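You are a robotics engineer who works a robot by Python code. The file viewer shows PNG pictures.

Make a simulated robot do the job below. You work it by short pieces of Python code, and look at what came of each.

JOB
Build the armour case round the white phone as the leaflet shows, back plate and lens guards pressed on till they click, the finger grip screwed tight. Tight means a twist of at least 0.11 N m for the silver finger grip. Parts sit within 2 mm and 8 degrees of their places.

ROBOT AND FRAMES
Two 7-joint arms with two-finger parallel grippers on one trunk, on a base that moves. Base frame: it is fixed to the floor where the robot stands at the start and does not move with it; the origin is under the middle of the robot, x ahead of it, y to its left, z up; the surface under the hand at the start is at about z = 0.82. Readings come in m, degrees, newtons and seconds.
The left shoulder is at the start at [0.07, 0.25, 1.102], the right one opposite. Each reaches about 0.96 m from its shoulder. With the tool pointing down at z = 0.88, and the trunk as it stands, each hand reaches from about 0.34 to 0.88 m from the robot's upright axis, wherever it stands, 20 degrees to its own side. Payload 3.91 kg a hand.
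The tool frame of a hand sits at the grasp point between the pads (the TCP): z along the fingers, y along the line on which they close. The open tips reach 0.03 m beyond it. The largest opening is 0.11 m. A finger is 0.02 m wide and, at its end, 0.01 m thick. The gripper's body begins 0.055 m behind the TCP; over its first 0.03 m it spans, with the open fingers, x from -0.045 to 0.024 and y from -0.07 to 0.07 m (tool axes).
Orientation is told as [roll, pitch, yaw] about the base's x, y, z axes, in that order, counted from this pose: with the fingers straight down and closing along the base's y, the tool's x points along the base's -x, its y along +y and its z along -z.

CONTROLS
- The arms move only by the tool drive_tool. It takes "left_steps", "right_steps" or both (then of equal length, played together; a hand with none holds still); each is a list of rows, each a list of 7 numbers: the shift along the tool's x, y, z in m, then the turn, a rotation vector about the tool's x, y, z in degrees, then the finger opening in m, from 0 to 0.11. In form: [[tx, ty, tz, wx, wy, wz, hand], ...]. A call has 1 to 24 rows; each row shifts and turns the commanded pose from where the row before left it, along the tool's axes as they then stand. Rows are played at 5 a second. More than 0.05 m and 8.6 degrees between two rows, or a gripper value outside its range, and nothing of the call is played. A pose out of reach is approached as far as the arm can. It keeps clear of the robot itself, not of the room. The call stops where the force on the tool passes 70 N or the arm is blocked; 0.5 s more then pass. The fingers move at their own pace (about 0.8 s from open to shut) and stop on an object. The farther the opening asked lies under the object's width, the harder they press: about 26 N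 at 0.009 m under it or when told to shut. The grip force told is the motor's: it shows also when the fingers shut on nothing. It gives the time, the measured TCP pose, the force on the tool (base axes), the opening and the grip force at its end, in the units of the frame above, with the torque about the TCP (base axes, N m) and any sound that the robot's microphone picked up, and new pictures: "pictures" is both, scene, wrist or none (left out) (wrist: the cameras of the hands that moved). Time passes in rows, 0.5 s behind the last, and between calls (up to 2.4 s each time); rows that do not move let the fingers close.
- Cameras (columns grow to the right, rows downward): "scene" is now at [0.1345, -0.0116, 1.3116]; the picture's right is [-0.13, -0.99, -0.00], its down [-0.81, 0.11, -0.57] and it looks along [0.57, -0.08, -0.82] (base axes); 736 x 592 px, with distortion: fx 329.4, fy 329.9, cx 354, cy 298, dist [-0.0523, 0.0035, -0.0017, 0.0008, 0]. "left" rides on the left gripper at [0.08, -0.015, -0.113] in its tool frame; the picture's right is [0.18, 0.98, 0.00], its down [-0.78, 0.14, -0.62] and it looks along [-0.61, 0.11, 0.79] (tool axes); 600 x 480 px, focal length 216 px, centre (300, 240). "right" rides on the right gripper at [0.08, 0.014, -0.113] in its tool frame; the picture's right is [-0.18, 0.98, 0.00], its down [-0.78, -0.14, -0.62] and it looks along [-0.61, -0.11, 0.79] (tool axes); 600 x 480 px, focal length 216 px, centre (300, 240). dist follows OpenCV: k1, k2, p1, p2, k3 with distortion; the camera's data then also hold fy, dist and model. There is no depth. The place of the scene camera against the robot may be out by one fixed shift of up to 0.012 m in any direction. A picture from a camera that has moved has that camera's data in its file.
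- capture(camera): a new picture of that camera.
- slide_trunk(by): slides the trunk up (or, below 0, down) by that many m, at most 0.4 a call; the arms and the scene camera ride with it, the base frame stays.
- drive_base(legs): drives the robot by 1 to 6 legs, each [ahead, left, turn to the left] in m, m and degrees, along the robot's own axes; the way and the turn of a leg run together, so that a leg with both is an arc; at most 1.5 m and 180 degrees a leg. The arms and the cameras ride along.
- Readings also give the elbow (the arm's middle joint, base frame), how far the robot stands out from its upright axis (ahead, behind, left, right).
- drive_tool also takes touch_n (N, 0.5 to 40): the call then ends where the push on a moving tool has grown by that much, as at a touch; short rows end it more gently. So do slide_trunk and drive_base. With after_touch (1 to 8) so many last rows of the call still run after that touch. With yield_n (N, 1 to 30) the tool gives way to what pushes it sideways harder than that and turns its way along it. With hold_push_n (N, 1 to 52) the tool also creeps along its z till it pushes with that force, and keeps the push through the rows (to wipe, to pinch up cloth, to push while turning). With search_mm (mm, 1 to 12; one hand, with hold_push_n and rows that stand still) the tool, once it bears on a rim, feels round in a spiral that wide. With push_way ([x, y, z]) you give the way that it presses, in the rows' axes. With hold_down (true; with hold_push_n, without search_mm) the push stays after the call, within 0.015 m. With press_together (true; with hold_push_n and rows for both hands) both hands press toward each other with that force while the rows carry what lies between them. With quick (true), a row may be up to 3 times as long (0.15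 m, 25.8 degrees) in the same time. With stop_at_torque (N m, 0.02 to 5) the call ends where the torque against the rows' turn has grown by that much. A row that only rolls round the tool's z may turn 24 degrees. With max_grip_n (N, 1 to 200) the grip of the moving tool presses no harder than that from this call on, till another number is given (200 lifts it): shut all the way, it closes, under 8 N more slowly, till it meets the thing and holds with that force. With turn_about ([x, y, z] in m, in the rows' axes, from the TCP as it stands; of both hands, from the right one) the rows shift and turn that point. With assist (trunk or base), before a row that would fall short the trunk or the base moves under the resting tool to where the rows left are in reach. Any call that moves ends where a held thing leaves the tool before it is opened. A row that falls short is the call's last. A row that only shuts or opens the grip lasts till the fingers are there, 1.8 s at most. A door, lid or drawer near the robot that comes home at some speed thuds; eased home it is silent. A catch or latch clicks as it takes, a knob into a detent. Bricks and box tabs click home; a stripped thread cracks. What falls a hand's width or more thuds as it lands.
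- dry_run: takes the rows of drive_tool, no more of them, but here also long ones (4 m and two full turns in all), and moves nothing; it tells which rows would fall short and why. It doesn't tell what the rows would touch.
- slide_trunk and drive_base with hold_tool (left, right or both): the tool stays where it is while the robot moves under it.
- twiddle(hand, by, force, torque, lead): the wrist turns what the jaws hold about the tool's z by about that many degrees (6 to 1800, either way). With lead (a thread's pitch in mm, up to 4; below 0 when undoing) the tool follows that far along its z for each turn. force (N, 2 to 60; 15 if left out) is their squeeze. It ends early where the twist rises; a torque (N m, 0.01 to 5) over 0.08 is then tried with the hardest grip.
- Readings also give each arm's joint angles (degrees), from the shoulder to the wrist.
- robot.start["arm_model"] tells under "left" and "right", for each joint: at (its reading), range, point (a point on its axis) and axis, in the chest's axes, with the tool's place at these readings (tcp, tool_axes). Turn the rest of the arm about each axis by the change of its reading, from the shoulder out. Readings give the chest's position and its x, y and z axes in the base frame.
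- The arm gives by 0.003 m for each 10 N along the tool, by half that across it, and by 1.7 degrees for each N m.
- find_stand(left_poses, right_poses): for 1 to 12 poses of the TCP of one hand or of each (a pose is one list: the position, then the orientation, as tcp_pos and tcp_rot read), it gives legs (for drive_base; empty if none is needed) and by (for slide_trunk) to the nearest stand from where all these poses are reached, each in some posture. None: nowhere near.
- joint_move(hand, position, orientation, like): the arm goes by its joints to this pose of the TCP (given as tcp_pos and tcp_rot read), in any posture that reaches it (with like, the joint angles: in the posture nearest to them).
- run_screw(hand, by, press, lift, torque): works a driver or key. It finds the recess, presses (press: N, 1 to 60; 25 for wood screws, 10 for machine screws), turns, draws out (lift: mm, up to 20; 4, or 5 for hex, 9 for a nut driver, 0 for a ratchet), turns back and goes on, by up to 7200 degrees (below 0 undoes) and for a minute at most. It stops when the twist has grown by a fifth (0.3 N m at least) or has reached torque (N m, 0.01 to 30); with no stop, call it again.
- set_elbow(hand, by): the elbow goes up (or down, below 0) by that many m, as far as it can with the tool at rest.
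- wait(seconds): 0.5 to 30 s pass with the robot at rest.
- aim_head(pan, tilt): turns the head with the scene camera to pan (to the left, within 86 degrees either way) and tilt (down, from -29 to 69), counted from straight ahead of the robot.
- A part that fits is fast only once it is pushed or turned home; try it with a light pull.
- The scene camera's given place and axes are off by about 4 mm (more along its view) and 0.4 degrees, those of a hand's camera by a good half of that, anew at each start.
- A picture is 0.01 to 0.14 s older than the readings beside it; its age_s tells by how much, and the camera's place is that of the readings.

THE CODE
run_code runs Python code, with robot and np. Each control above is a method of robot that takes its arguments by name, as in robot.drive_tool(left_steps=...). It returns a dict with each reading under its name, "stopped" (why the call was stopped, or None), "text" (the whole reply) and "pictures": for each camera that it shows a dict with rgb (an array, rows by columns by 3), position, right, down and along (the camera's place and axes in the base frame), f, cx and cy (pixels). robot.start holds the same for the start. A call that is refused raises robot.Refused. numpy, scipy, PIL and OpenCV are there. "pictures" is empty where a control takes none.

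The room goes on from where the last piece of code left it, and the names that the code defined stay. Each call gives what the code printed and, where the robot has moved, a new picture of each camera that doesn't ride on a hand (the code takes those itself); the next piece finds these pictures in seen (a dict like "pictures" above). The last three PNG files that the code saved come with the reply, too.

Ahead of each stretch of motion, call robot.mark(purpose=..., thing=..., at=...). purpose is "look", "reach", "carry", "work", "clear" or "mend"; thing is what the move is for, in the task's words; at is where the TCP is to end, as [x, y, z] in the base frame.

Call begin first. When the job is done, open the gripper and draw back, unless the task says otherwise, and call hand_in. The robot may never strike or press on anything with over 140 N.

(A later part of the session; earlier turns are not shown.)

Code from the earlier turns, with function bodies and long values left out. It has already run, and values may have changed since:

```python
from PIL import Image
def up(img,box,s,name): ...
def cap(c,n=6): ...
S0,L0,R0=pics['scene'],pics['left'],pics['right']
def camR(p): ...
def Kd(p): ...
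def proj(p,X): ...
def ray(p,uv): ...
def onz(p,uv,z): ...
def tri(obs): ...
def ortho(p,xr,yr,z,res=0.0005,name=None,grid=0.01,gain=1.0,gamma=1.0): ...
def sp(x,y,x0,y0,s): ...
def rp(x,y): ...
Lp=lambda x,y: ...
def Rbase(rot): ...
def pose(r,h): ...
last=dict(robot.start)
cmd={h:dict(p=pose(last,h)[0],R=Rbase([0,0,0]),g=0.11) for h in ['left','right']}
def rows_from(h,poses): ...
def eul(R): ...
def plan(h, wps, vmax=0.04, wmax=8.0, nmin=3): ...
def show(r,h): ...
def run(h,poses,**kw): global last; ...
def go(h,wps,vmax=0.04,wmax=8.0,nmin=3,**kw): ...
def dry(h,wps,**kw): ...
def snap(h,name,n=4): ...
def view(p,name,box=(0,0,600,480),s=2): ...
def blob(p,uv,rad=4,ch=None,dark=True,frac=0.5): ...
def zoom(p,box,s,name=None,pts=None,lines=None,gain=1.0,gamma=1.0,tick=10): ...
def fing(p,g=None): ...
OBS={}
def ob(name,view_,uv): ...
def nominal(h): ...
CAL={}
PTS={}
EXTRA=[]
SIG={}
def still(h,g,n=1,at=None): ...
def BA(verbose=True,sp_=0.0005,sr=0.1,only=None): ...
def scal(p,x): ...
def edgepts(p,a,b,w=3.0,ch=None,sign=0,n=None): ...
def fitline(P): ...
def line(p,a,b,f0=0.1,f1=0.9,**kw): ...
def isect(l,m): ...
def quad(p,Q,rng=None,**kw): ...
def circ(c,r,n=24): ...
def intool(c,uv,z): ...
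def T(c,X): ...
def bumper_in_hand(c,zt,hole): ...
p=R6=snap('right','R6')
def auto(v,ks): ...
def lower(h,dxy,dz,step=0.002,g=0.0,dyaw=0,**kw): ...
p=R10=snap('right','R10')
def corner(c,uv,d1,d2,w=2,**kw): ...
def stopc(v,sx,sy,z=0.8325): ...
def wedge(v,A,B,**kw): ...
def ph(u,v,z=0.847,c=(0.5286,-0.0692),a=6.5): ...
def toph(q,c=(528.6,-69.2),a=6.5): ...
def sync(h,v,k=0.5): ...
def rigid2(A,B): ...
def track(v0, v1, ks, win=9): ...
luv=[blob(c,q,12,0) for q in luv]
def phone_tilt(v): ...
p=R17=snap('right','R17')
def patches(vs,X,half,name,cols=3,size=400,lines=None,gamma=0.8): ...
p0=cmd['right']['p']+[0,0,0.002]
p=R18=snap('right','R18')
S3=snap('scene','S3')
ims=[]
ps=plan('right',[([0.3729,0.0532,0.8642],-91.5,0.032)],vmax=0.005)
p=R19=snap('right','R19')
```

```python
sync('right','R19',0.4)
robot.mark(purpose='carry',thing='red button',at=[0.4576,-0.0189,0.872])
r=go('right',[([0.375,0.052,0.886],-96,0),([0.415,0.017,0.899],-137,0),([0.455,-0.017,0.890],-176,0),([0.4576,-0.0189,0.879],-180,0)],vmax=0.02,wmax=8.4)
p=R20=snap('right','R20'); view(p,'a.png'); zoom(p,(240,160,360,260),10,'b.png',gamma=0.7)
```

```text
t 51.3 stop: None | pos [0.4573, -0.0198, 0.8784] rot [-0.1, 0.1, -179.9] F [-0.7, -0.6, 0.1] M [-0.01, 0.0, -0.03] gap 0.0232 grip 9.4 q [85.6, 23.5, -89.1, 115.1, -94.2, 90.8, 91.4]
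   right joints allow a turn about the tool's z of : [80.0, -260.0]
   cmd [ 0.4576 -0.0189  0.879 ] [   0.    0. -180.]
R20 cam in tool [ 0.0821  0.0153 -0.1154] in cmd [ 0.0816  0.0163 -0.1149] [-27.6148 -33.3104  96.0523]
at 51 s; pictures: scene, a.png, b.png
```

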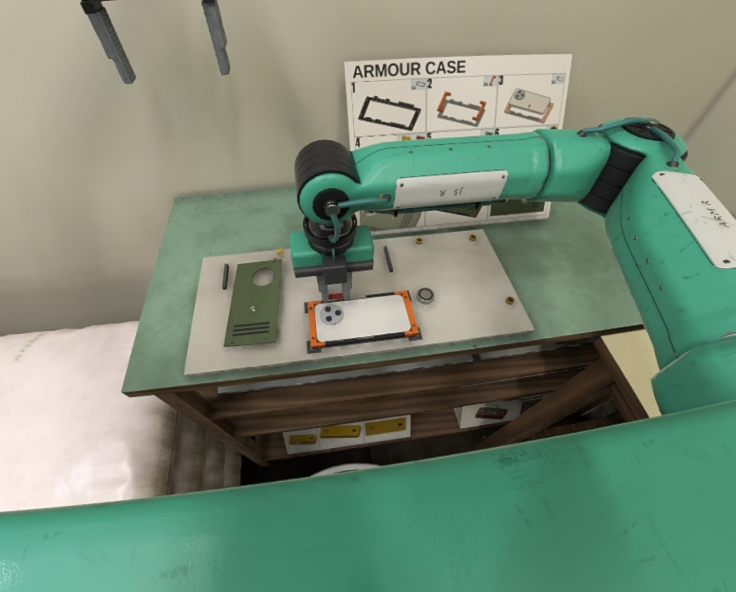

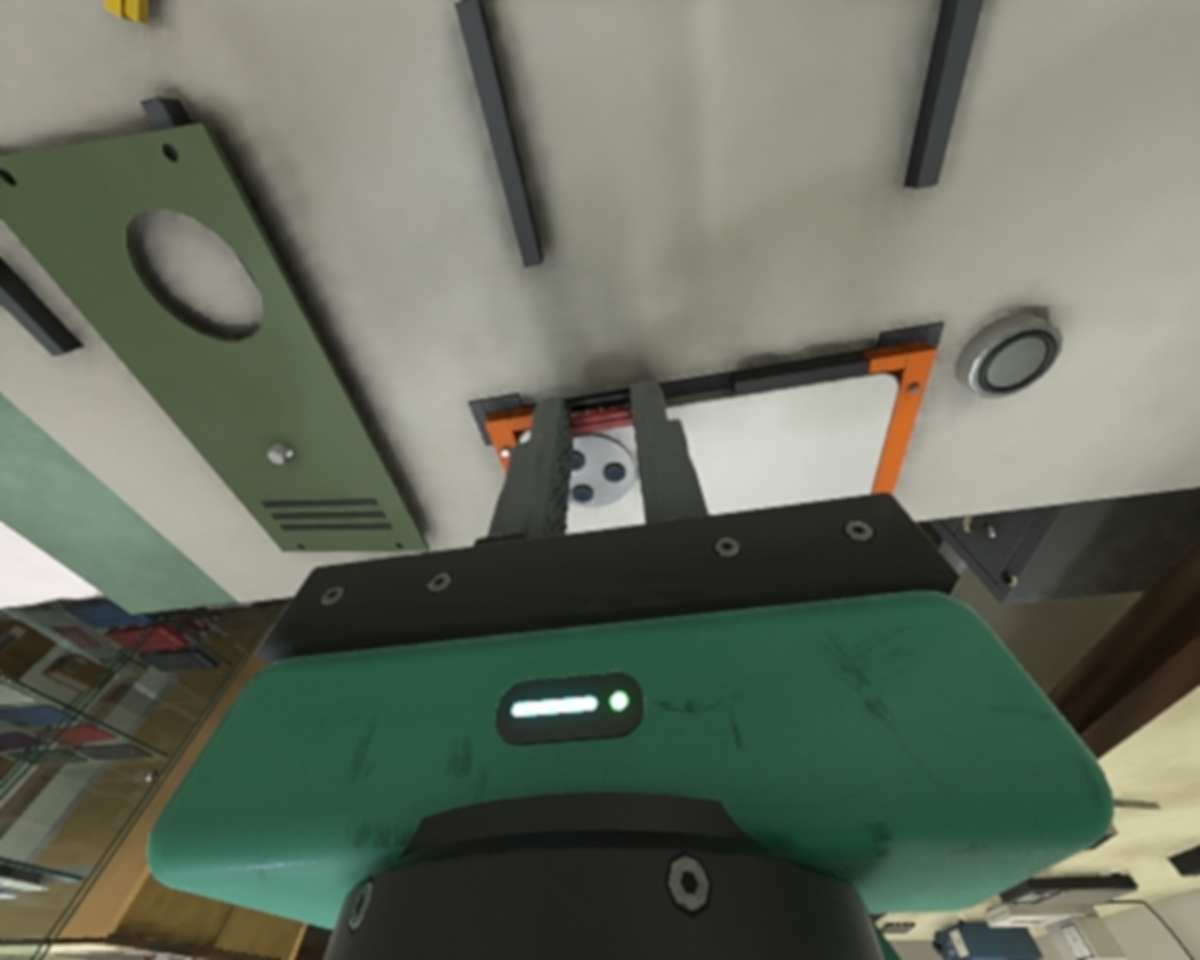

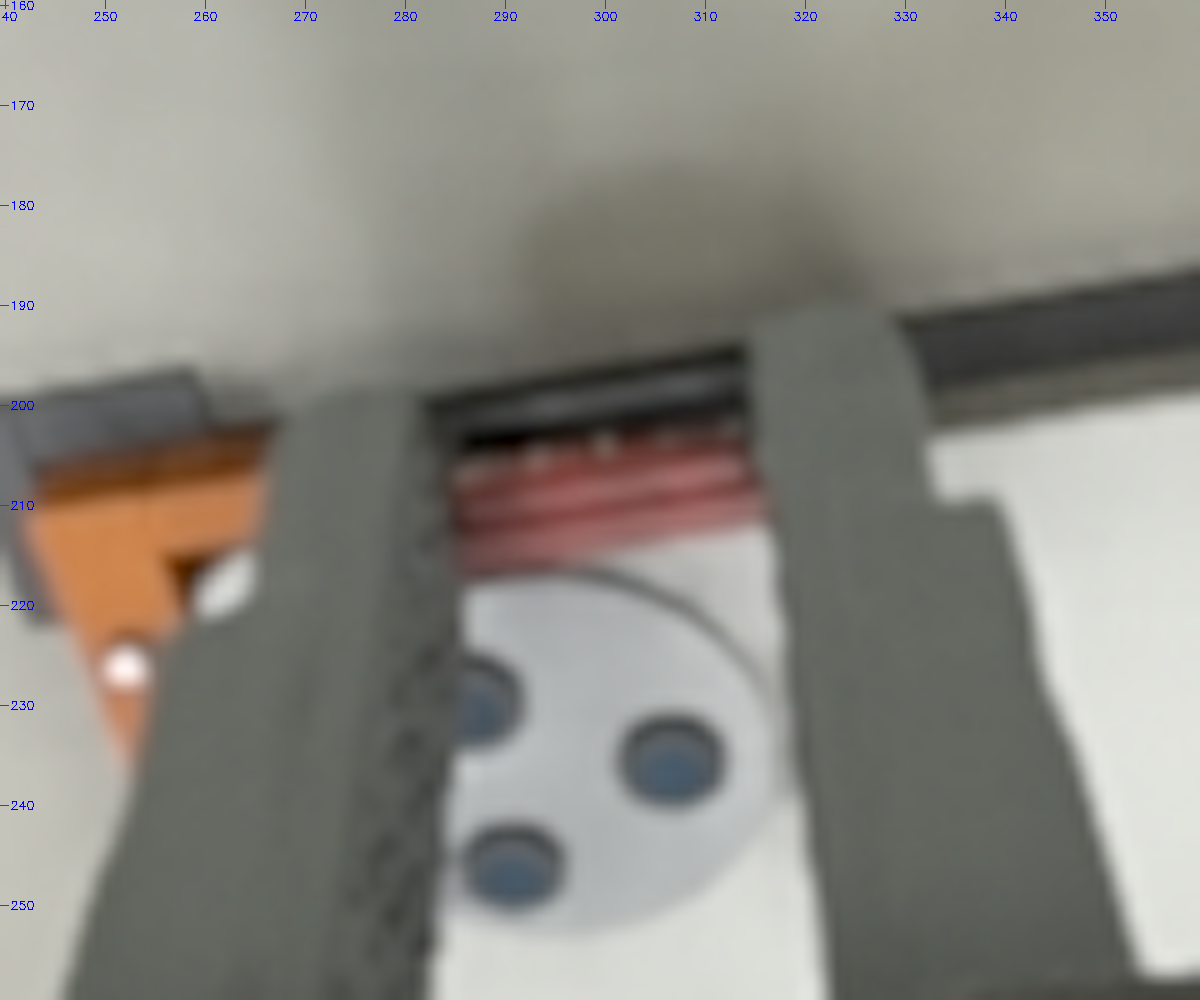

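```python
BA(False)
for k,q in zip(['lR','lF','lN'],luv): ob(k,'R17',blob(R17,q,12,0))
ob('lR','R20',blob(R20,(306.6,235.5),7,0)); ob('lN','R20',blob(R20,(291,246),6,0))
ob('sFL','R20',corner(R20,Lp(469,402),(259,196),(242.5,221)))
ob('qFL','R20',(252,226.2)); ob('qFL','R17',(327.5,63.6)); ob('qFL','R18',Lp(798,447)); SIG['qFL']=0.5
ob('pFR','R20',Lp(914,388))
ob('PhA','R20',blob(R20,Lp(400,545),3,1)); ob('PhB','R20',blob(R20,Lp(302,547),3,1))
ob('PhC','R20',blob(R20,Lp(170,152),7,1)); ob('PhC','R6',blob(R6,Lp(1061,572),3,1)); ob('PhC','L0',blob(L0,Lp(532,151),3,1))
ob('PhD','R20',Lp(8,177)); ob('PhD','R6',blob(R6,Lp(1166,557),3,1)); ob('PhD','L0',blob(L0,Lp(601,171),3,1))
EXTRA.append(lambda X,C:[(X['PhA'][2]-X[k][2])/0.0002 for k in('PhC','PhD')]+[(X['lR'][2]-X['lN'][2])/0.0001])
BA(only=['R20'])
c=CAL['R20']; print('button bottom',T(c,[-0.0031,0,0.034]))
print('phone edge',wedge('R20',[0.452,-0.075,0.8415],[0.452,-0.115,0.8415],w=2),wedge('R17',[0.452,-0.002,0.8415],[0.452,-0.036,0.8415],w=2))
print('slot ends',wedge('R17',[0.4565,-0.0066,0.8422],[0.4575,-0.0066,0.8422],w=2),wedge('R17',[0.4535,-0.0066,0.8422],[0.4555,-0.0066,0.8422],w=2),wedge('R17',[0.4535,-0.0312,0.8422],[0.4555,-0.0312,0.8422],w=2))
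def box(c,sz): 
    c=np.array(c); P=np.array([[-1,-1],[1,-1],[1,1],[-1,1],[-1,-1]])*np.array(sz[:2])/2
    return [c+np.c_[P,np.full(5,s*sz[2]/2)] for s in(-1,1)]
zoom(c,(270,185,330,230),20,'a.png',gamma=0.7,lines=[proj(c,T(c,l)) for l in box([-0.0031,0,0.0302],[0.0034,0.024,0.0075])])
```

```text
cost 53.6 mountL [ 0.62  0.36  0.02 -0.11  0.15  0.21] mountR [-0.78 -0.16 -0.09 -0.01 -0.16  0.03] sd [1.26 1.15 1.37 0.17 0.18 0.18 0.37 0.31 1.37 0.07 0.1  0.07]
cost 109.1 mountL [ 0.73  0.32  1.06 -0.01  0.14  0.22] mountR [-0.74 -0.31 -1.12 -0.04 -0.14  0.05] sd [1.26 1.12 1.4  0.16 0.18 0.15 0.31 0.28 1.41 0.06 0.08 0.07]
R20 tcp [ 0.4587 -0.0201  0.8796] [  -0.22    0.07 -179.9 ] dev [ 1.   0.1 -0.5  0.4 -0.3 -0.2] -cmd [ 1.1 -1.2  0.6]
pFR [ 0.4446 -0.1374  0.8442] [0.4 0.3 1.6] R8:0.1 R5:0.7 R10:0.8 R20:0.7
sFL [0.4652 0.0351 0.8333] [0.2 0.2 1.5] R12:0.3 R13:0.4 R14:0.2 R15:0.2 R16:0.2 R17:0.1 R18:0.4 R19:0.3 R20:0.6
PhA [0.3967 0.0959 0.8409] [0.3 0.3 1.5] R18:0.1 R10:0.1 R11:0.2 R19:0.1 R20:0.3
PhB [0.3992 0.1483 0.8407] [0.4 0.5 1.5] R10:0.3 R11:0.8 R20:3.6
lR [ 0.4273 -0.0203  0.846 ] [0.3 0.3 1.5] R17:0.0 R20:0.1
lN [ 0.4182 -0.0045  0.846 ] [0.3 0.3 1.5] R17:0.0 R20:0.0
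qFL [0.4441 0.0233 0.8445] [0.3 0.3 1.5] R20:0.2 R17:0.4 R18:0.9
PhC [0.557  0.0852 0.8418] [0.4 0.5 1.6] R20:0.2 R6:1.1 L0:0.5
PhD [0.5608 0.1391 0.8392] [0.4 0.7 1.7] R20:0.2 R6:0.6 L0:0.8
button bottom [ 0.4556 -0.02    0.8456]
phone edge (array([451.86, -75.  ]), array([ 452.1, -115. ])) (array([452.45,  -2.  ]), array([452.5, -36. ]))
slot ends (array([457.05,  -7.11]), array([457.51,  -6.61])) (array([453.52,  -6.83]), array([455.51,  -6.68])) (array([453.53, -31.59]), array([455.52, -31.41]))
at 51 s; pictures: a.png
```

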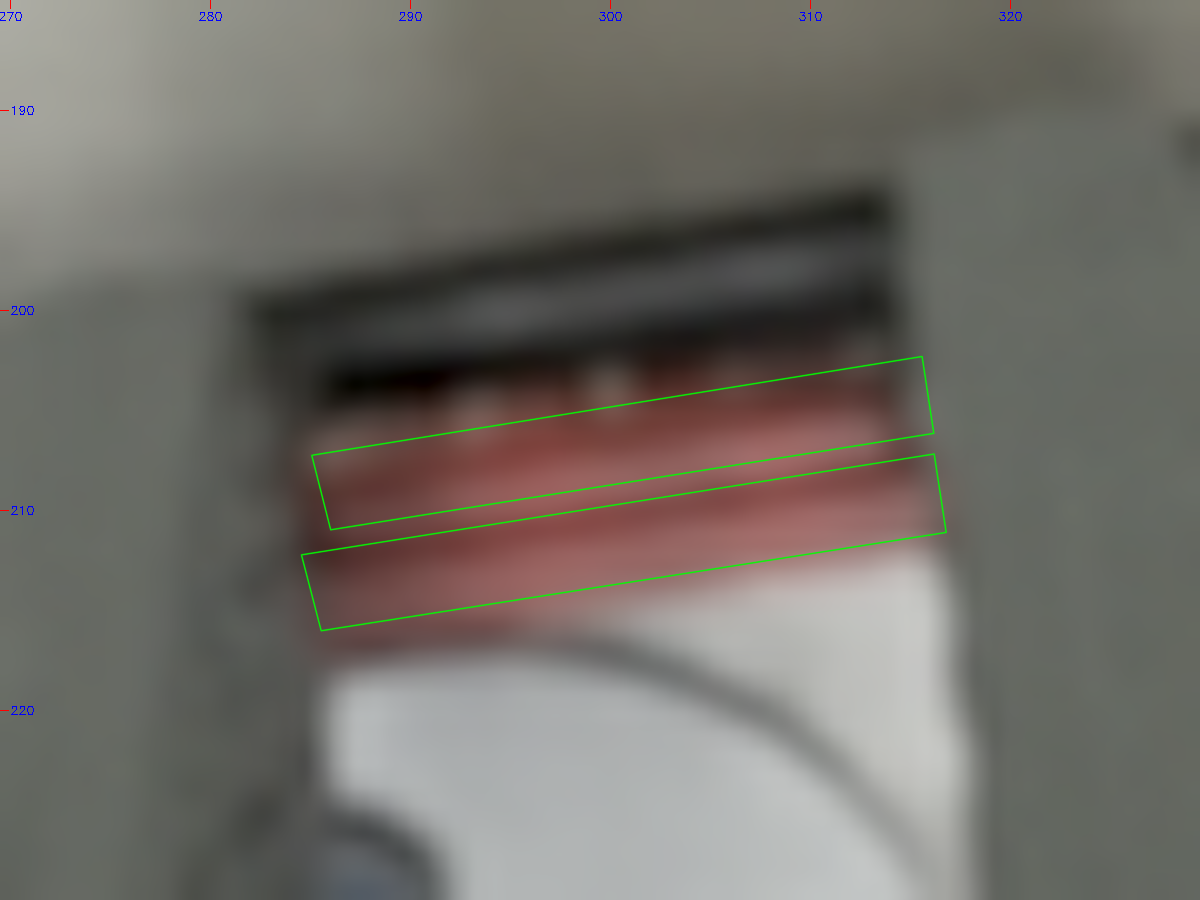

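```python
EXTRA.pop(); EXTRA.pop(); EXTRA.append(lambda X,C:[(X['lR'][2]-X['lN'][2])/0.0001]); ob('PhB','R18',Lp(638,29))
BA(only=['R20'])
c=CAL['R20']; print('button bottom',T(c,[-0.0035,0,0.034]))
zp=PTS['lR'][2]-0.0035
print('phone edge',wedge('R20',[0.452,-0.075,zp],[0.452,-0.115,zp],w=2),wedge('R17',[0.452,-0.002,zp],[0.452,-0.036,zp],w=2))
print('slot ends',wedge('R17',[0.4535,-0.0066,zp+.0007],[0.4555,-0.0066,zp+.0007],w=2),wedge('R17',[0.4535,-0.0312,zp+.0007],[0.4555,-0.0312,zp+.0007],w=2))
print('frame outer',wedge('R20',[0.458,-0.01,0.8307],[0.458,-0.028,0.8307],w=2),wedge('R17',[0.458,0.003,zp+.0007],[0.458,-0.005,zp+.0007],w=2))
print([onz(c,(300,v_),0.8362) for v_ in(198.3,201)])
```

```text
cost 60.0 mountL [ 0.64  0.03  0.65 -0.07  0.11  0.3 ] mountR [-0.78 -0.23 -0.7  -0.02 -0.13  0.05] sd [1.25 1.11 1.32 0.16 0.17 0.15 0.31 0.27 1.32 0.06 0.08 0.07]
R20 tcp [ 0.4588 -0.0201  0.8796] [  -0.17    0.06 -179.97] dev [ 1.2  0.1 -0.3 -0.1 -0.2 -0.9] -cmd [ 1.2 -1.2  0.6]
pFR [ 0.4446 -0.1374  0.8439] [0.4 0.3 1.5] R8:0.1 R5:0.7 R10:0.8 R20:0.6
sFL [0.4652 0.0351 0.8328] [0.2 0.2 1.4] R12:0.3 R13:0.4 R14:0.2 R15:0.2 R16:0.2 R17:0.1 R18:0.5 R19:0.4 R20:0.5
PhA [0.3966 0.0959 0.8407] [0.3 0.3 1.4] R18:0.1 R10:0.0 R11:0.0 R19:0.1 R20:0.0
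PhB [0.4007 0.1514 0.8359] [0.4 0.4 1.5] R10:0.1 R11:0.2 R20:0.1 R18:0.1
lR [ 0.4274 -0.0203  0.8455] [0.3 0.3 1.4] R17:0.0 R20:0.1
lN [ 0.4183 -0.0045  0.8455] [0.3 0.3 1.4] R17:0.0 R20:0.0
qFL [0.4441 0.0233 0.844 ] [0.3 0.3 1.5] R20:0.2 R17:0.4 R18:0.9
PhC [0.5571 0.0846 0.8423] [0.4 0.5 1.5] R20:0.0 R6:0.1 L0:0.2
PhD [0.5613 0.1405 0.8372] [0.4 0.6 1.6] R20:0.0 R6:0.1 L0:0.1
button bottom [ 0.4553 -0.02    0.8456]
phone edge (array([452.38, -75.  ]), array([ 452.57, -115.  ])) (array([452.33,  -2.  ]), array([452.36, -36.  ]))
slot ends (array([453.51,  -6.64]), array([455.48,  -6.41])) (array([453.5 , -31.19]), array([455.48, -31.  ]))
frame outer (array([457.84, -10.  ]), array([457.87, -28.  ])) (array([457.99,   3.  ]), array([457.91,  -5.  ]))
[array([ 0.4583, -0.02  ,  0.8362]), array([ 0.456 , -0.0196,  0.8362])]
at 51 s; pictures: none, as the robot has not moved
```

```python
def run(h,poses,**kw):
    global last
    for i in range(0,len(poses),24):
        ch=poses[i:i+24]; p0=cmd[h]['p'].copy()
        r=robot.drive_tool(**{h+'_steps':rows_from(h,ch)},**kw)
        cmd[h].update(p=np.array(ch[-1][0],float),R=ch[-1][1],g=ch[-1][2]); last=r
        if r['stopped']:
            import re
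            m=re.search(r'row (\d+)',r['stopped']); q=pose(r,h)[0]
            if m:
                k=int(m.group(1))-1; a=p0 if k==0 else np.array(ch[k-1][0]); b=np.array(ch[k][0]); d=b-a
                q=b if np.linalg.norm(d)<1e-6 else a+d*((q-a)@d)/(d@d)
                cmd[h].update(R=ch[k][1],g=ch[k][2])
            cmd[h]['p']=q; break
    show(r,h); print('   cmd',cmd[h]['p'],eul(cmd[h]['R'])); return r
sync('right','R20',0.7)
r=lower('right',(0.4579-cmd['right']['p'][0],-0.0189-cmd['right']['p'][1]),0.009,0.001,touch_n=2.5)
p=R21=snap('right','R21'); zoom(p,(240,160,360,260),10,'b.png',gamma=0.7)
BA(False); track('R20','R21',['sFL','PhA','PhB','PhC','pFR'],5); auto('R21',['lR','lN']); BA(only=['R21'])
print('button bottom',T(CAL['R21'],[-0.0035,0,0.034]))
```

```text
t 53.3 stop: stopped in row 8 (right hand): the force on the tool changed by as much as was asked; the commanded pose now lies on the row's line, as far along as the tool got | pos [0.458, -0.0189, 0.8746] rot [-0.1, 0.1, -179.9] F [0.6, 0.4, 0.0] M [-0.02, 0.01, -0.03] gap 0.0232 grip 9.5 q [85.2, 23.3, -89.4, 115.1, -94.8, 90.5, 91.7]
   right joints allow a turn about the tool's z of : [80.0, -260.0]
   stopped in row 8 (right hand) : the force on the tool changed by as much as was asked; the commanded pose now lies on the row's line, as far along as the tool got
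   cmd [ 0.4579 -0.0189  0.8746] [  -0.1215    0.0406 -179.9789]
R21 cam in tool [ 0.0794  0.0138 -0.1132] in cmd [ 0.0794  0.0137 -0.1133] [-27.7431 -33.1971  96.0479]
cost 60.0 mountL [ 0.65  0.03  0.65 -0.07  0.11  0.3 ] mountR [-0.77 -0.23 -0.7  -0.02 -0.13  0.05] sd [1.25 1.11 1.32 0.16 0.17 0.15 0.31 0.27 1.32 0.06 0.08 0.07]
sFL [ 0.7 -0.2] 0.07; PhA [-14.6  -0.4] 0.45; PhB [ 0.8 -0. ] 0.03; PhC [1.1 0.3] 0.14; pFR [ 0.5 -0.3] 0.07; 
lR [ 0.5 -0.1]; lN [ 0.6 -0.1]; 
cost 178.6 mountL [ 0.69 -0.    0.74 -0.06  0.13  0.27] mountR [-0.8  -0.26 -0.79 -0.01 -0.14  0.05] sd [1.25 1.1  1.32 0.16 0.17 0.15 0.29 0.26 1.32 0.06 0.08 0.07]
R21 tcp [ 0.4576 -0.0185  0.875 ] [  -0.13    0.04 -179.85] dev [ 0.1  0.5  0.2  0.1 -0.1  0.1] -cmd [-0.3  0.4  0.4]
pFR [ 0.4447 -0.1376  0.8439] [0.3 0.3 1.4] R8:0.3 R5:0.8 R10:0.8 R20:0.3 R21:0.6
sFL [0.4651 0.035  0.8329] [0.2 0.2 1.4] R12:0.3 R13:0.4 R14:0.2 R15:0.2 R16:0.2 R17:0.1 R18:0.4 R19:0.2 R20:0.5 R21:0.5
PhA [0.3967 0.0959 0.8408] [0.3 0.3 1.4] R18:0.2 R10:0.0 R11:0.0 R19:0.0 R20:0.2 R21:14.9
PhB [0.4006 0.1513 0.8361] [0.4 0.4 1.4] R10:0.1 R11:0.1 R20:0.1 R18:0.2 R21:0.4
lR [ 0.4273 -0.0204  0.8456] [0.3 0.2 1.4] R17:0.1 R20:0.1 R21:0.0
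lN [ 0.4182 -0.0046  0.8456] [0.3 0.2 1.4] R17:0.0 R20:0.1 R21:0.1
PhC [0.5569 0.0844 0.8424] [0.3 0.4 1.5] R20:0.1 R6:0.2 L0:0.1 R21:0.1
button bottom [ 0.4541 -0.0184  0.841 ]
at 53 s; pictures: scene, b.png
```

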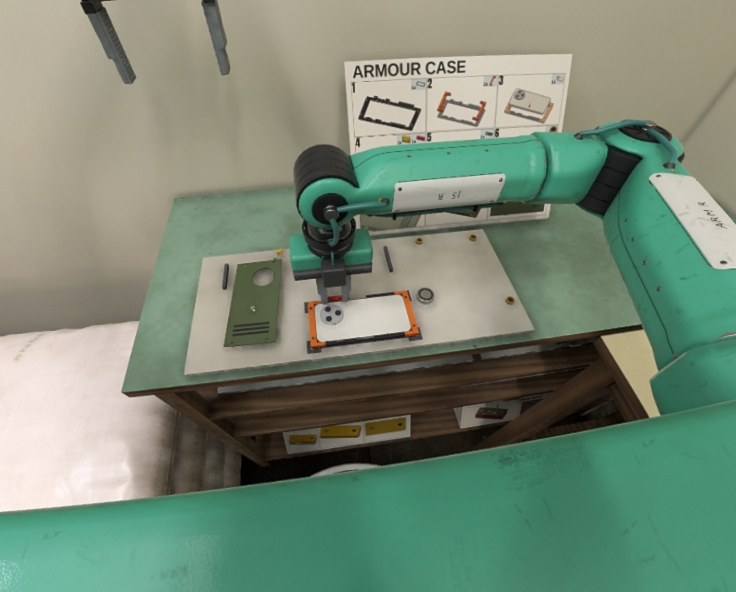

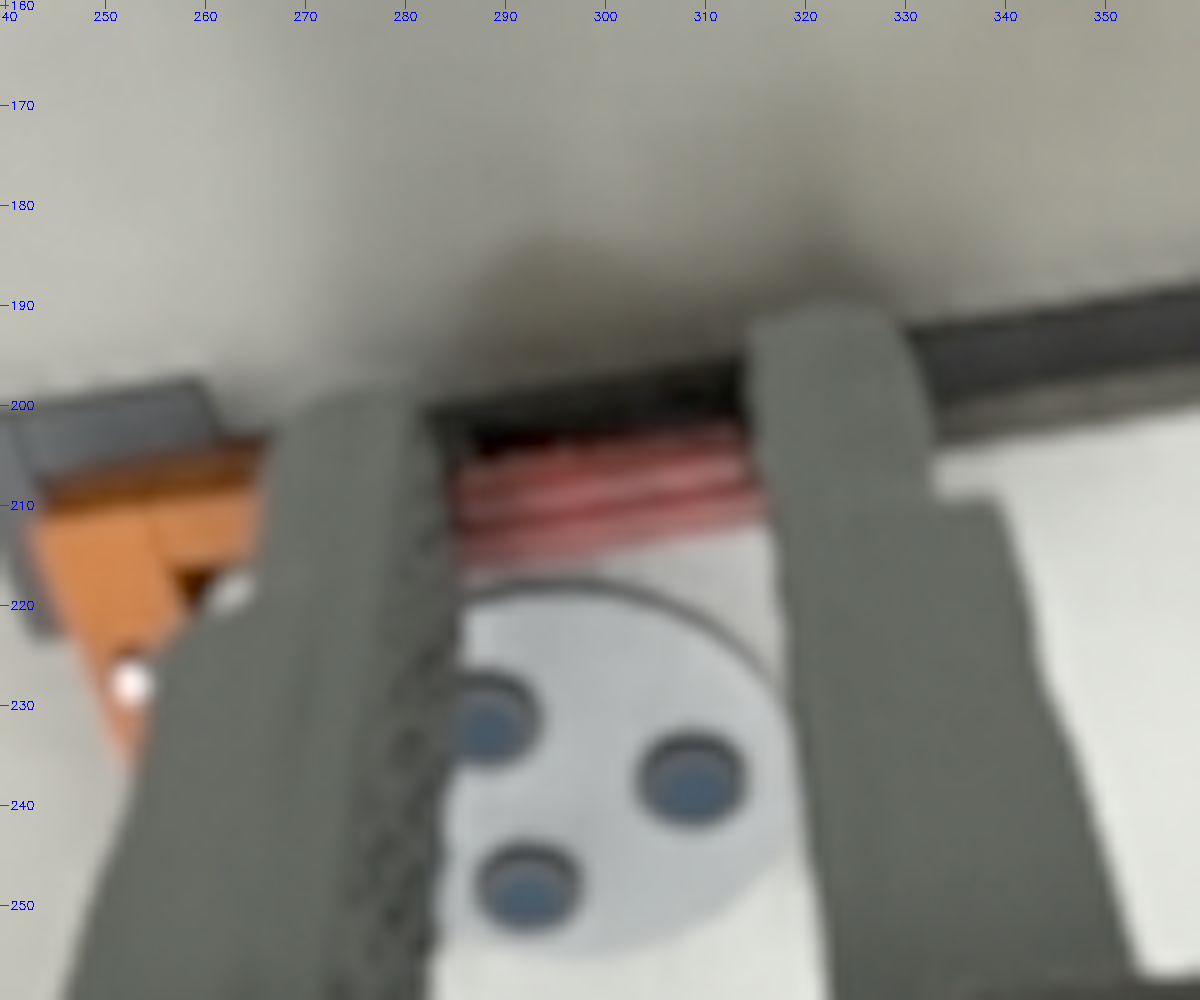

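```python
OBS['PhA'].pop('R21')
p0=cmd['right']['p']+[0.0005,-0.0005,0.0003]; R_=cmd['right']['R']
r=run('right',[(p0,R_,0),(p0,R_,0)]+[(p0-[0,0,0.0008*i],R_,0) for i in range(1,8)],touch_n=3)
p=R22=snap('right','R22'); zoom(p,(240,160,360,260),10,'b.png',gamma=0.7)
BA(False); track('R21','R22',['sFL','PhB','PhC','pFR'],5); auto('R22',['lR','lN']); BA(only=['R22'])
print('button bottom',T(CAL['R22'],[-0.0035,0,0.034]))
```

```text
t 55.3 stop: stopped in row 7 (right hand): the force on the tool changed by as much as was asked; the commanded pose now lies on the row's line, as far along as the tool got | pos [0.4576, -0.0204, 0.873] rot [-0.2, 0.1, -179.9] F [0.2, 2.1, -0.2] M [0.05, -0.02, 0.05] gap 0.0232 grip 9.0 q [85.0, 23.6, -89.5, 115.2, -95.0, 90.3, 91.4]
   right joints allow a turn about the tool's z of : [80.0, -260.0]
   stopped in row 7 (right hand) : the force on the tool changed by as much as was asked; the commanded pose now lies on the row's line, as far along as the tool got
   cmd [ 0.4584 -0.0194  0.873 ] [  -0.1215    0.0406 -179.9789]
R22 cam in tool [ 0.0828  0.0135 -0.1119] in cmd [ 0.0819  0.0145 -0.112 ] [-27.6581 -33.2087  96.0947]
cost 61.2 mountL [ 0.67  0.01  0.67 -0.07  0.12  0.29] mountR [-0.78 -0.29 -0.7  -0.02 -0.13  0.05] sd [1.25 1.11 1.31 0.16 0.17 0.15 0.29 0.26 1.31 0.06 0.08 0.07]
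sFL [-0.4 -1. ] 0.06; PhB [-0.2 -0.9] 0.05; PhC [-0.2 -1.6] 0.07; pFR [-0.2 -1.5] 0.09; 
lR [-0.1 -1.3]; lN [-0.2 -1.2]; 
cost 63.1 mountL [ 0.64  0.01  0.66 -0.06  0.11  0.3 ] mountR [-0.84 -0.24 -0.71 -0.01 -0.14  0.06] sd [1.25 1.1  1.31 0.16 0.17 0.15 0.28 0.25 1.31 0.05 0.08 0.07]
R22 tcp [ 0.4583 -0.0199  0.8731] [  -0.23    0.05 -179.9 ] dev [-1.2  0.   1.  -0.   0.1 -0.1] -cmd [-0.1 -0.5  0.1]
pFR [ 0.4448 -0.1376  0.8436] [0.3 0.3 1.4] R8:0.4 R5:0.9 R10:0.9 R20:0.3 R21:0.3 R22:0.4
sFL [0.4652 0.035  0.8328] [0.2 0.2 1.4] R12:0.3 R13:0.4 R14:0.2 R15:0.2 R16:0.2 R17:0.2 R18:0.5 R19:0.3 R20:0.3 R21:0.3 R22:0.2
PhB [0.4007 0.1513 0.8359] [0.3 0.4 1.4] R10:0.1 R11:0.1 R20:0.1 R18:0.1 R21:0.1 R22:0.1
lR [ 0.4274 -0.0204  0.8454] [0.3 0.2 1.4] R17:0.1 R20:0.1 R21:0.1 R22:0.1
lN [ 0.4183 -0.0045  0.8454] [0.3 0.2 1.4] R17:0.0 R20:0.0 R21:0.0 R22:0.1
PhC [0.5571 0.0845 0.8423] [0.3 0.4 1.5] R20:0.0 R6:0.1 L0:0.2 R21:0.0 R22:0.0
button bottom [ 0.4549 -0.0198  0.8391]
at 55 s; pictures: scene, b.png
```

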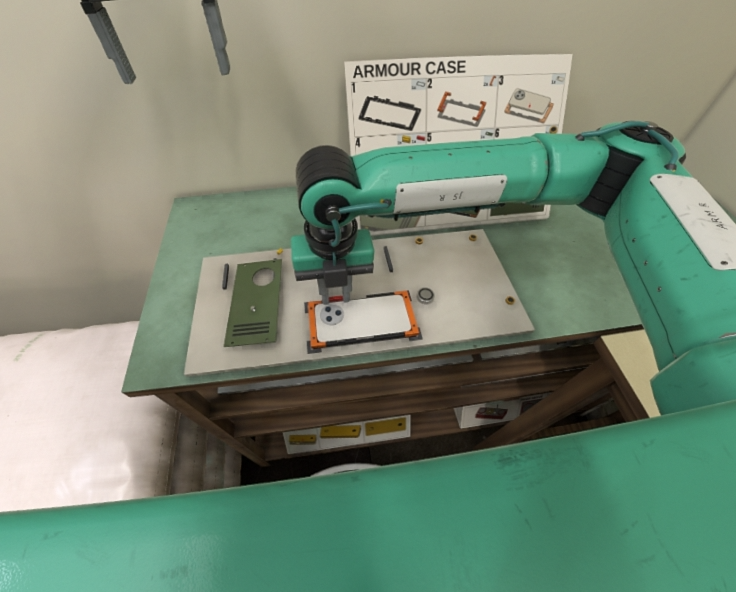

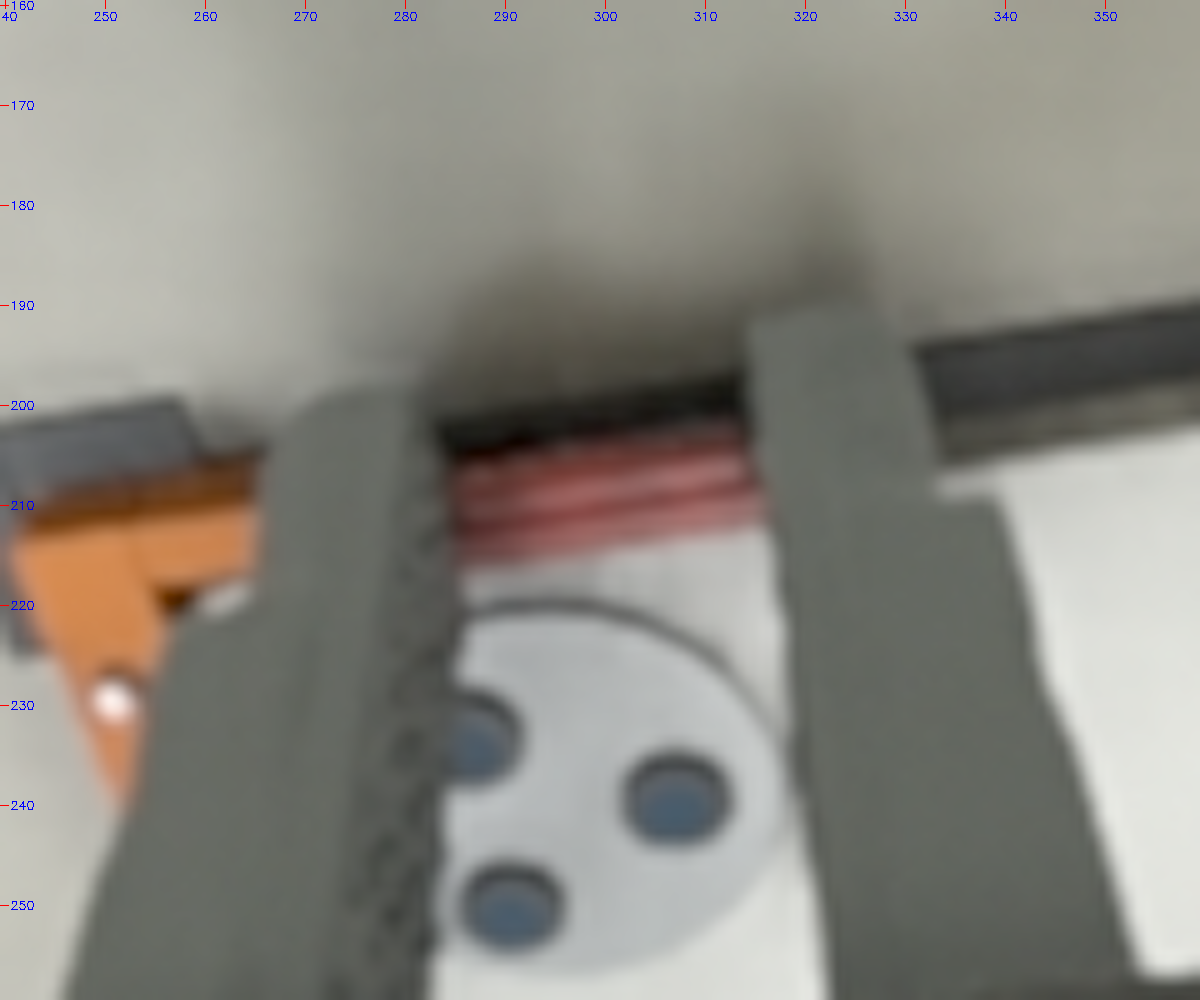

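```python
p0=cmd['right']['p']+[-0.0006,0.0005,-0.0008]; R_=cmd['right']['R']
r=run('right',[(p0,R_,0)]*3+[(p0,R_,0.030)])
p=R23=snap('right','R23'); zoom(p,(240,160,360,260),10,'b.png',gamma=0.7)
S3=snap('scene','S3'); up(S3['rgb'],(300,275,380,330),14,'a.png')
```

```text
t 56.3 stop: None | pos [0.4569, -0.0184, 0.8717] rot [-0.1, 0.0, -179.8] F [1.1, 0.0, 2.0] M [-0.01, -0.02, 0.01] gap 0.0303 grip 0.0 q [85.1, 23.3, -89.6, 115.1, -95.0, 90.5, 91.7]
   left_mean force : [-0.06, 0.27, 0.07]
   right_mean force : [0.39, 0.34, 2.2]
   right joints allow a turn about the tool's z of : [80.0, -260.0]
   cmd [ 0.4578 -0.0189  0.8722] [  -0.1215    0.0406 -179.9789]
R23 cam in tool [ 0.0807  0.0135 -0.1146] in cmd [ 0.0799  0.0127 -0.1141] [-27.605  -33.0935  96.249 ]
at 56 s; pictures: scene, b.png, a.png
```

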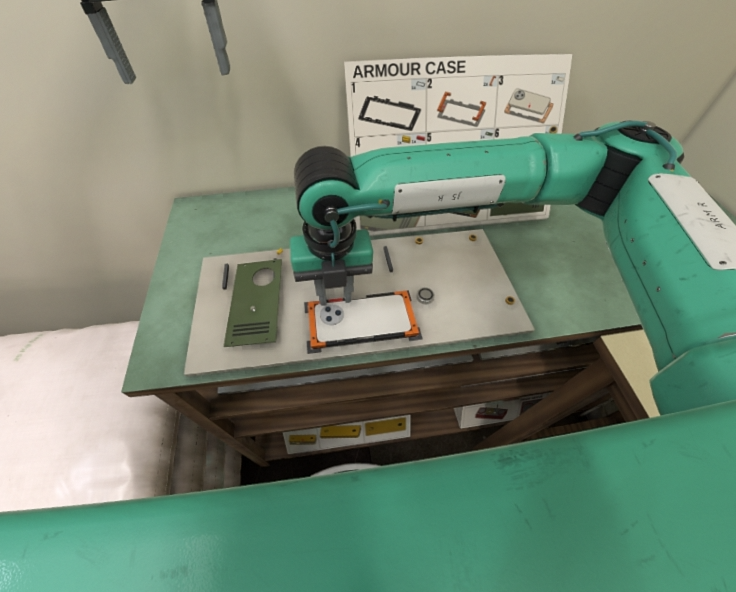

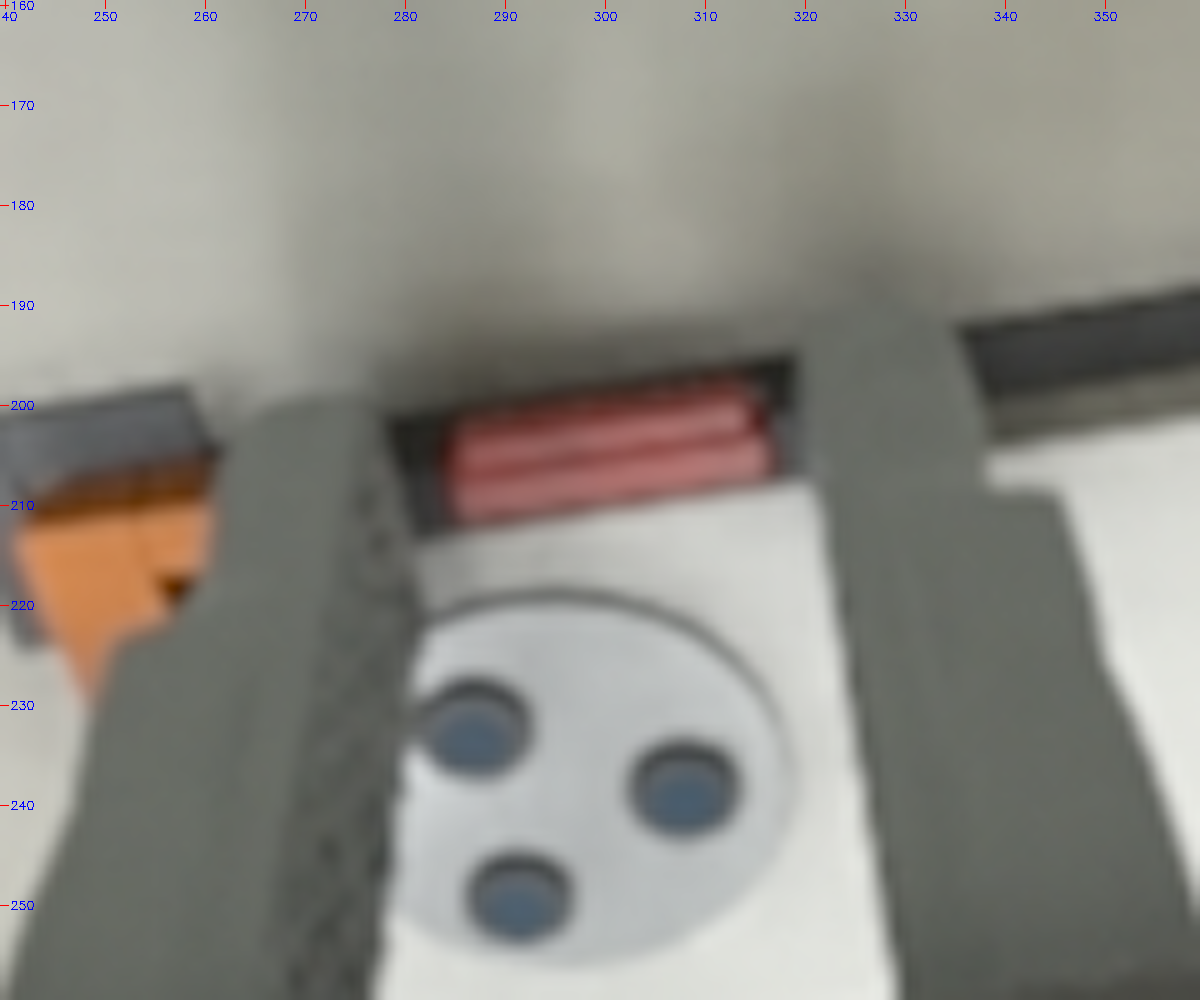

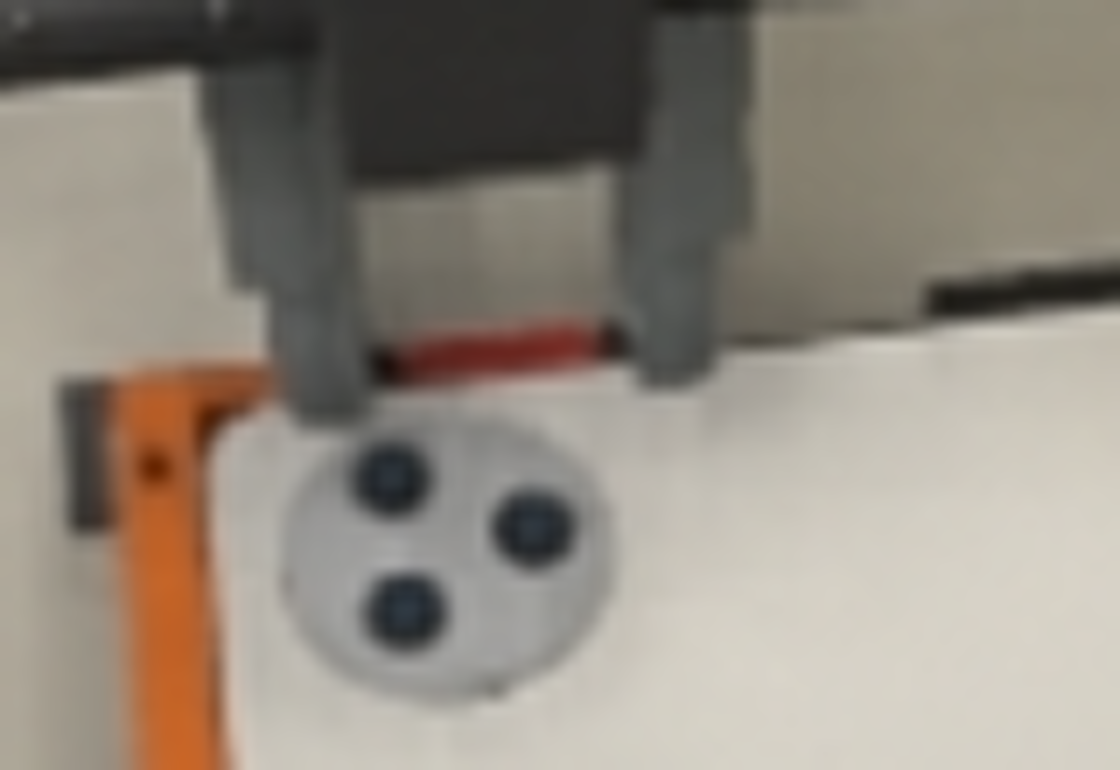

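```python
BA(False); track('R22','R23',['sFL','PhB','PhC','pFR'],5); auto('R23',['lR','lN']); ob('lF','R23',(286.7,232.4)); BA(only=['R23'])
c=CAL['R23']
zoom(c,(270,185,330,230),20,'a.png',gamma=0.7,lines=[proj(c,l) for l in box([0.4543,-0.0190,0.8378],[0.0034,0.024,0.0075])[1:]+box([0.4573,-0.0190,0.8388],[0.0026,0.022,0.003])])
ims=[ortho(CAL[v],(0.57,0.605),(0.055,0.095),0.8385,0.0001,None,0.005) for v in('R20','R7','L0','R5','R6','R0')]
Image.fromarray(np.vstack([np.hstack(ims[i:i+3]) for i in(0,3)])).save('b.png')
```

```text
cost 63.1 mountL [ 0.64  0.01  0.66 -0.06  0.11  0.3 ] mountR [-0.84 -0.24 -0.71 -0.01 -0.14  0.05] sd [1.25 1.1  1.31 0.16 0.17 0.15 0.28 0.25 1.31 0.05 0.08 0.07]
sFL [-1.1 -0. ] 0.07; PhB [-0.8  0.2] 0.04; PhC [-1.3  0.8] 0.09; pFR [-2.  -0.3] 0.1; 
lR [-1.2 -0.2]; lN [-1.1 -0.1]; 
cost 65.7 mountL [ 0.64  0.05  0.7  -0.06  0.11  0.29] mountR [-0.8  -0.17 -0.75 -0.01 -0.14  0.06] sd [1.24 1.1  1.31 0.16 0.17 0.15 0.28 0.25 1.32 0.05 0.08 0.07]
R23 tcp [ 0.4572 -0.0188  0.8729] [  -0.05    0.02 -179.89] dev [-0.1 -1.7  0.6 -0.4 -0.  -0.5] -cmd [-0.6  0.1  0.7]
pFR [ 0.4449 -0.1376  0.8435] [0.3 0.3 1.4] R8:0.5 R5:0.9 R10:1.0 R20:0.3 R21:0.2 R22:0.3 R23:0.3
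sFL [0.4652 0.0351 0.8329] [0.2 0.2 1.4] R12:0.3 R13:0.4 R14:0.2 R15:0.2 R16:0.2 R17:0.2 R18:0.5 R19:0.3 R20:0.3 R21:0.3 R22:0.2 R23:0.1
PhB [0.4007 0.1513 0.836 ] [0.3 0.4 1.4] R10:0.1 R11:0.2 R20:0.1 R18:0.1 R21:0.2 R22:0.0 R23:0.2
lR [ 0.4275 -0.0203  0.8453] [0.3 0.2 1.4] R17:0.1 R20:0.1 R21:0.1 R22:0.1 R23:0.1
lF [ 0.4366 -0.0044  0.8455] [0.3 0.2 1.4] R17:0.1 R23:0.2
lN [ 0.4183 -0.0045  0.8453] [0.3 0.2 1.4] R17:0.0 R20:0.0 R21:0.0 R22:0.1 R23:0.0
PhC [0.5571 0.0845 0.8423] [0.3 0.4 1.5] R20:0.0 R6:0.1 L0:0.2 R21:0.0 R22:0.0 R23:0.1
at 56 s; pictures: a.png, b.png
```

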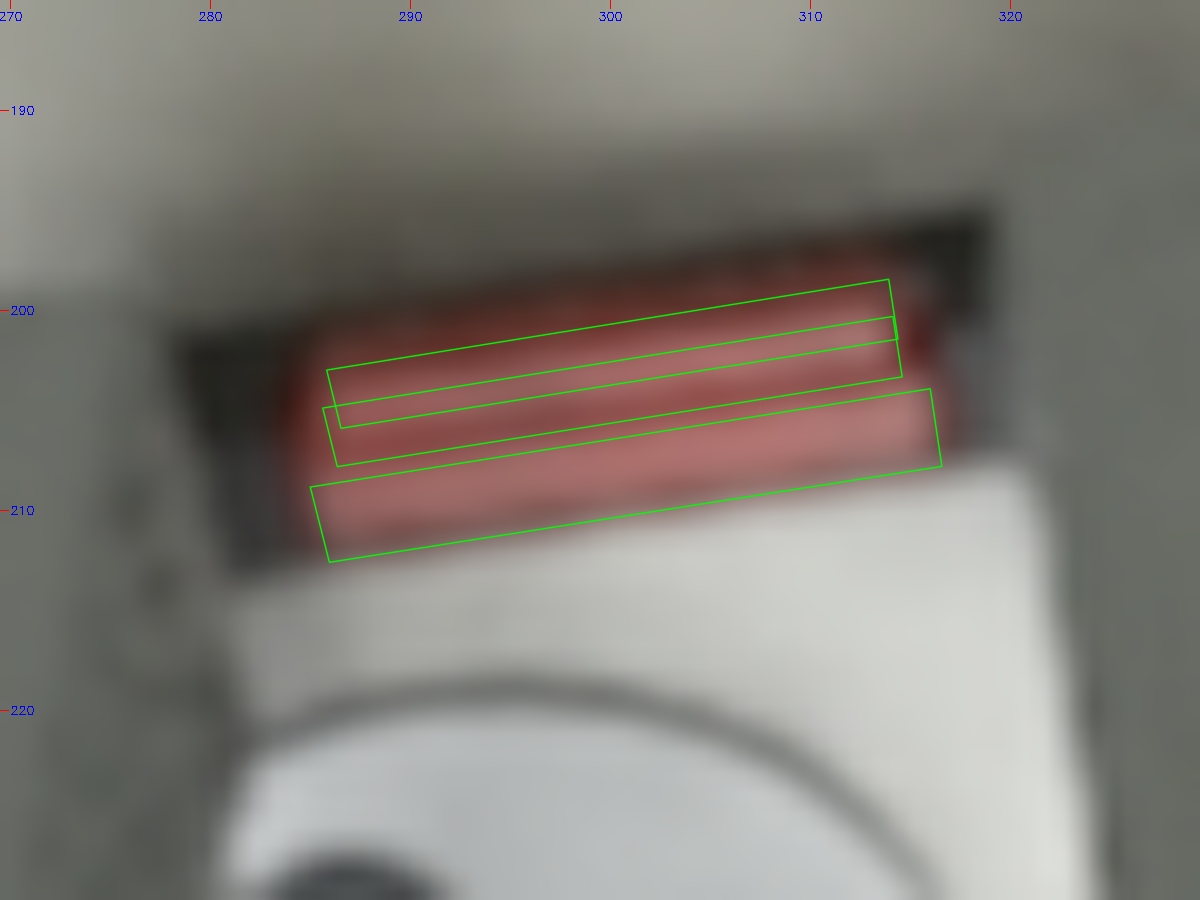

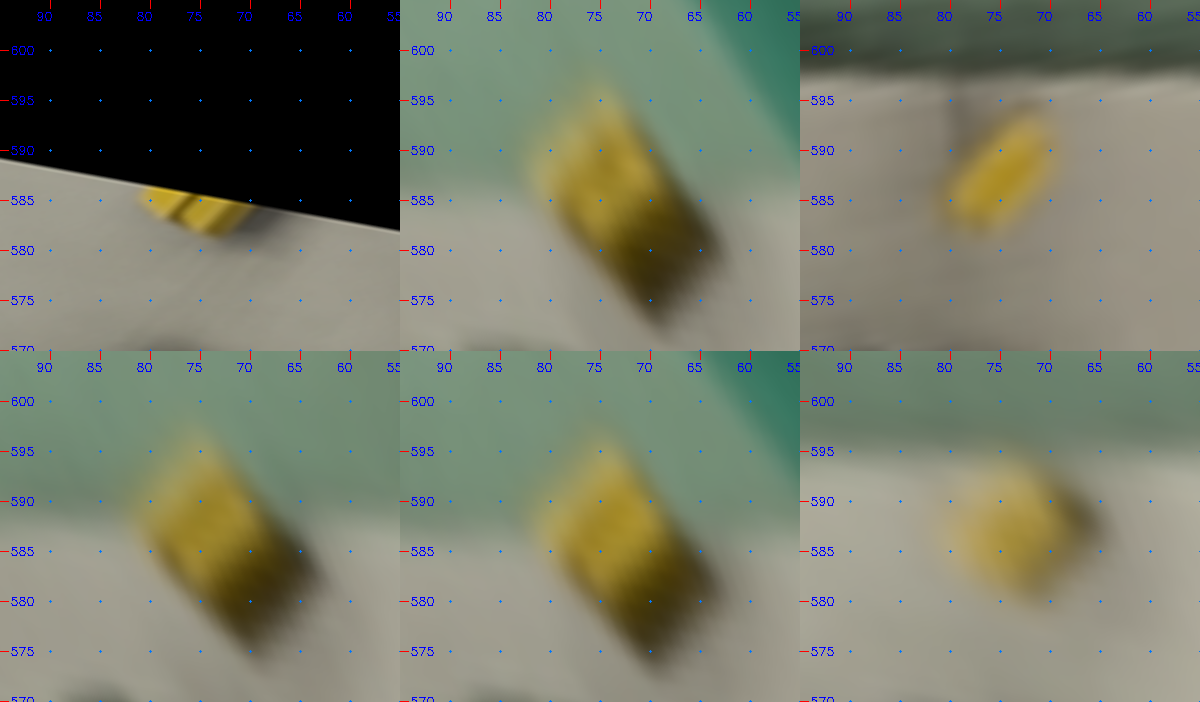

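```python
a=zoom(CAL['R20'],(35,0,115,80),12); Image.fromarray(a).save('a.png')
ims=[ortho(CAL[v],(0.55,0.605),(0.055,0.105),0.839,0.0001,None,0.005) for v in('R20','L0')]
Image.fromarray(np.hstack(ims)).save('b.png')
```

```text
at 56 s; pictures: a.png, b.png
```

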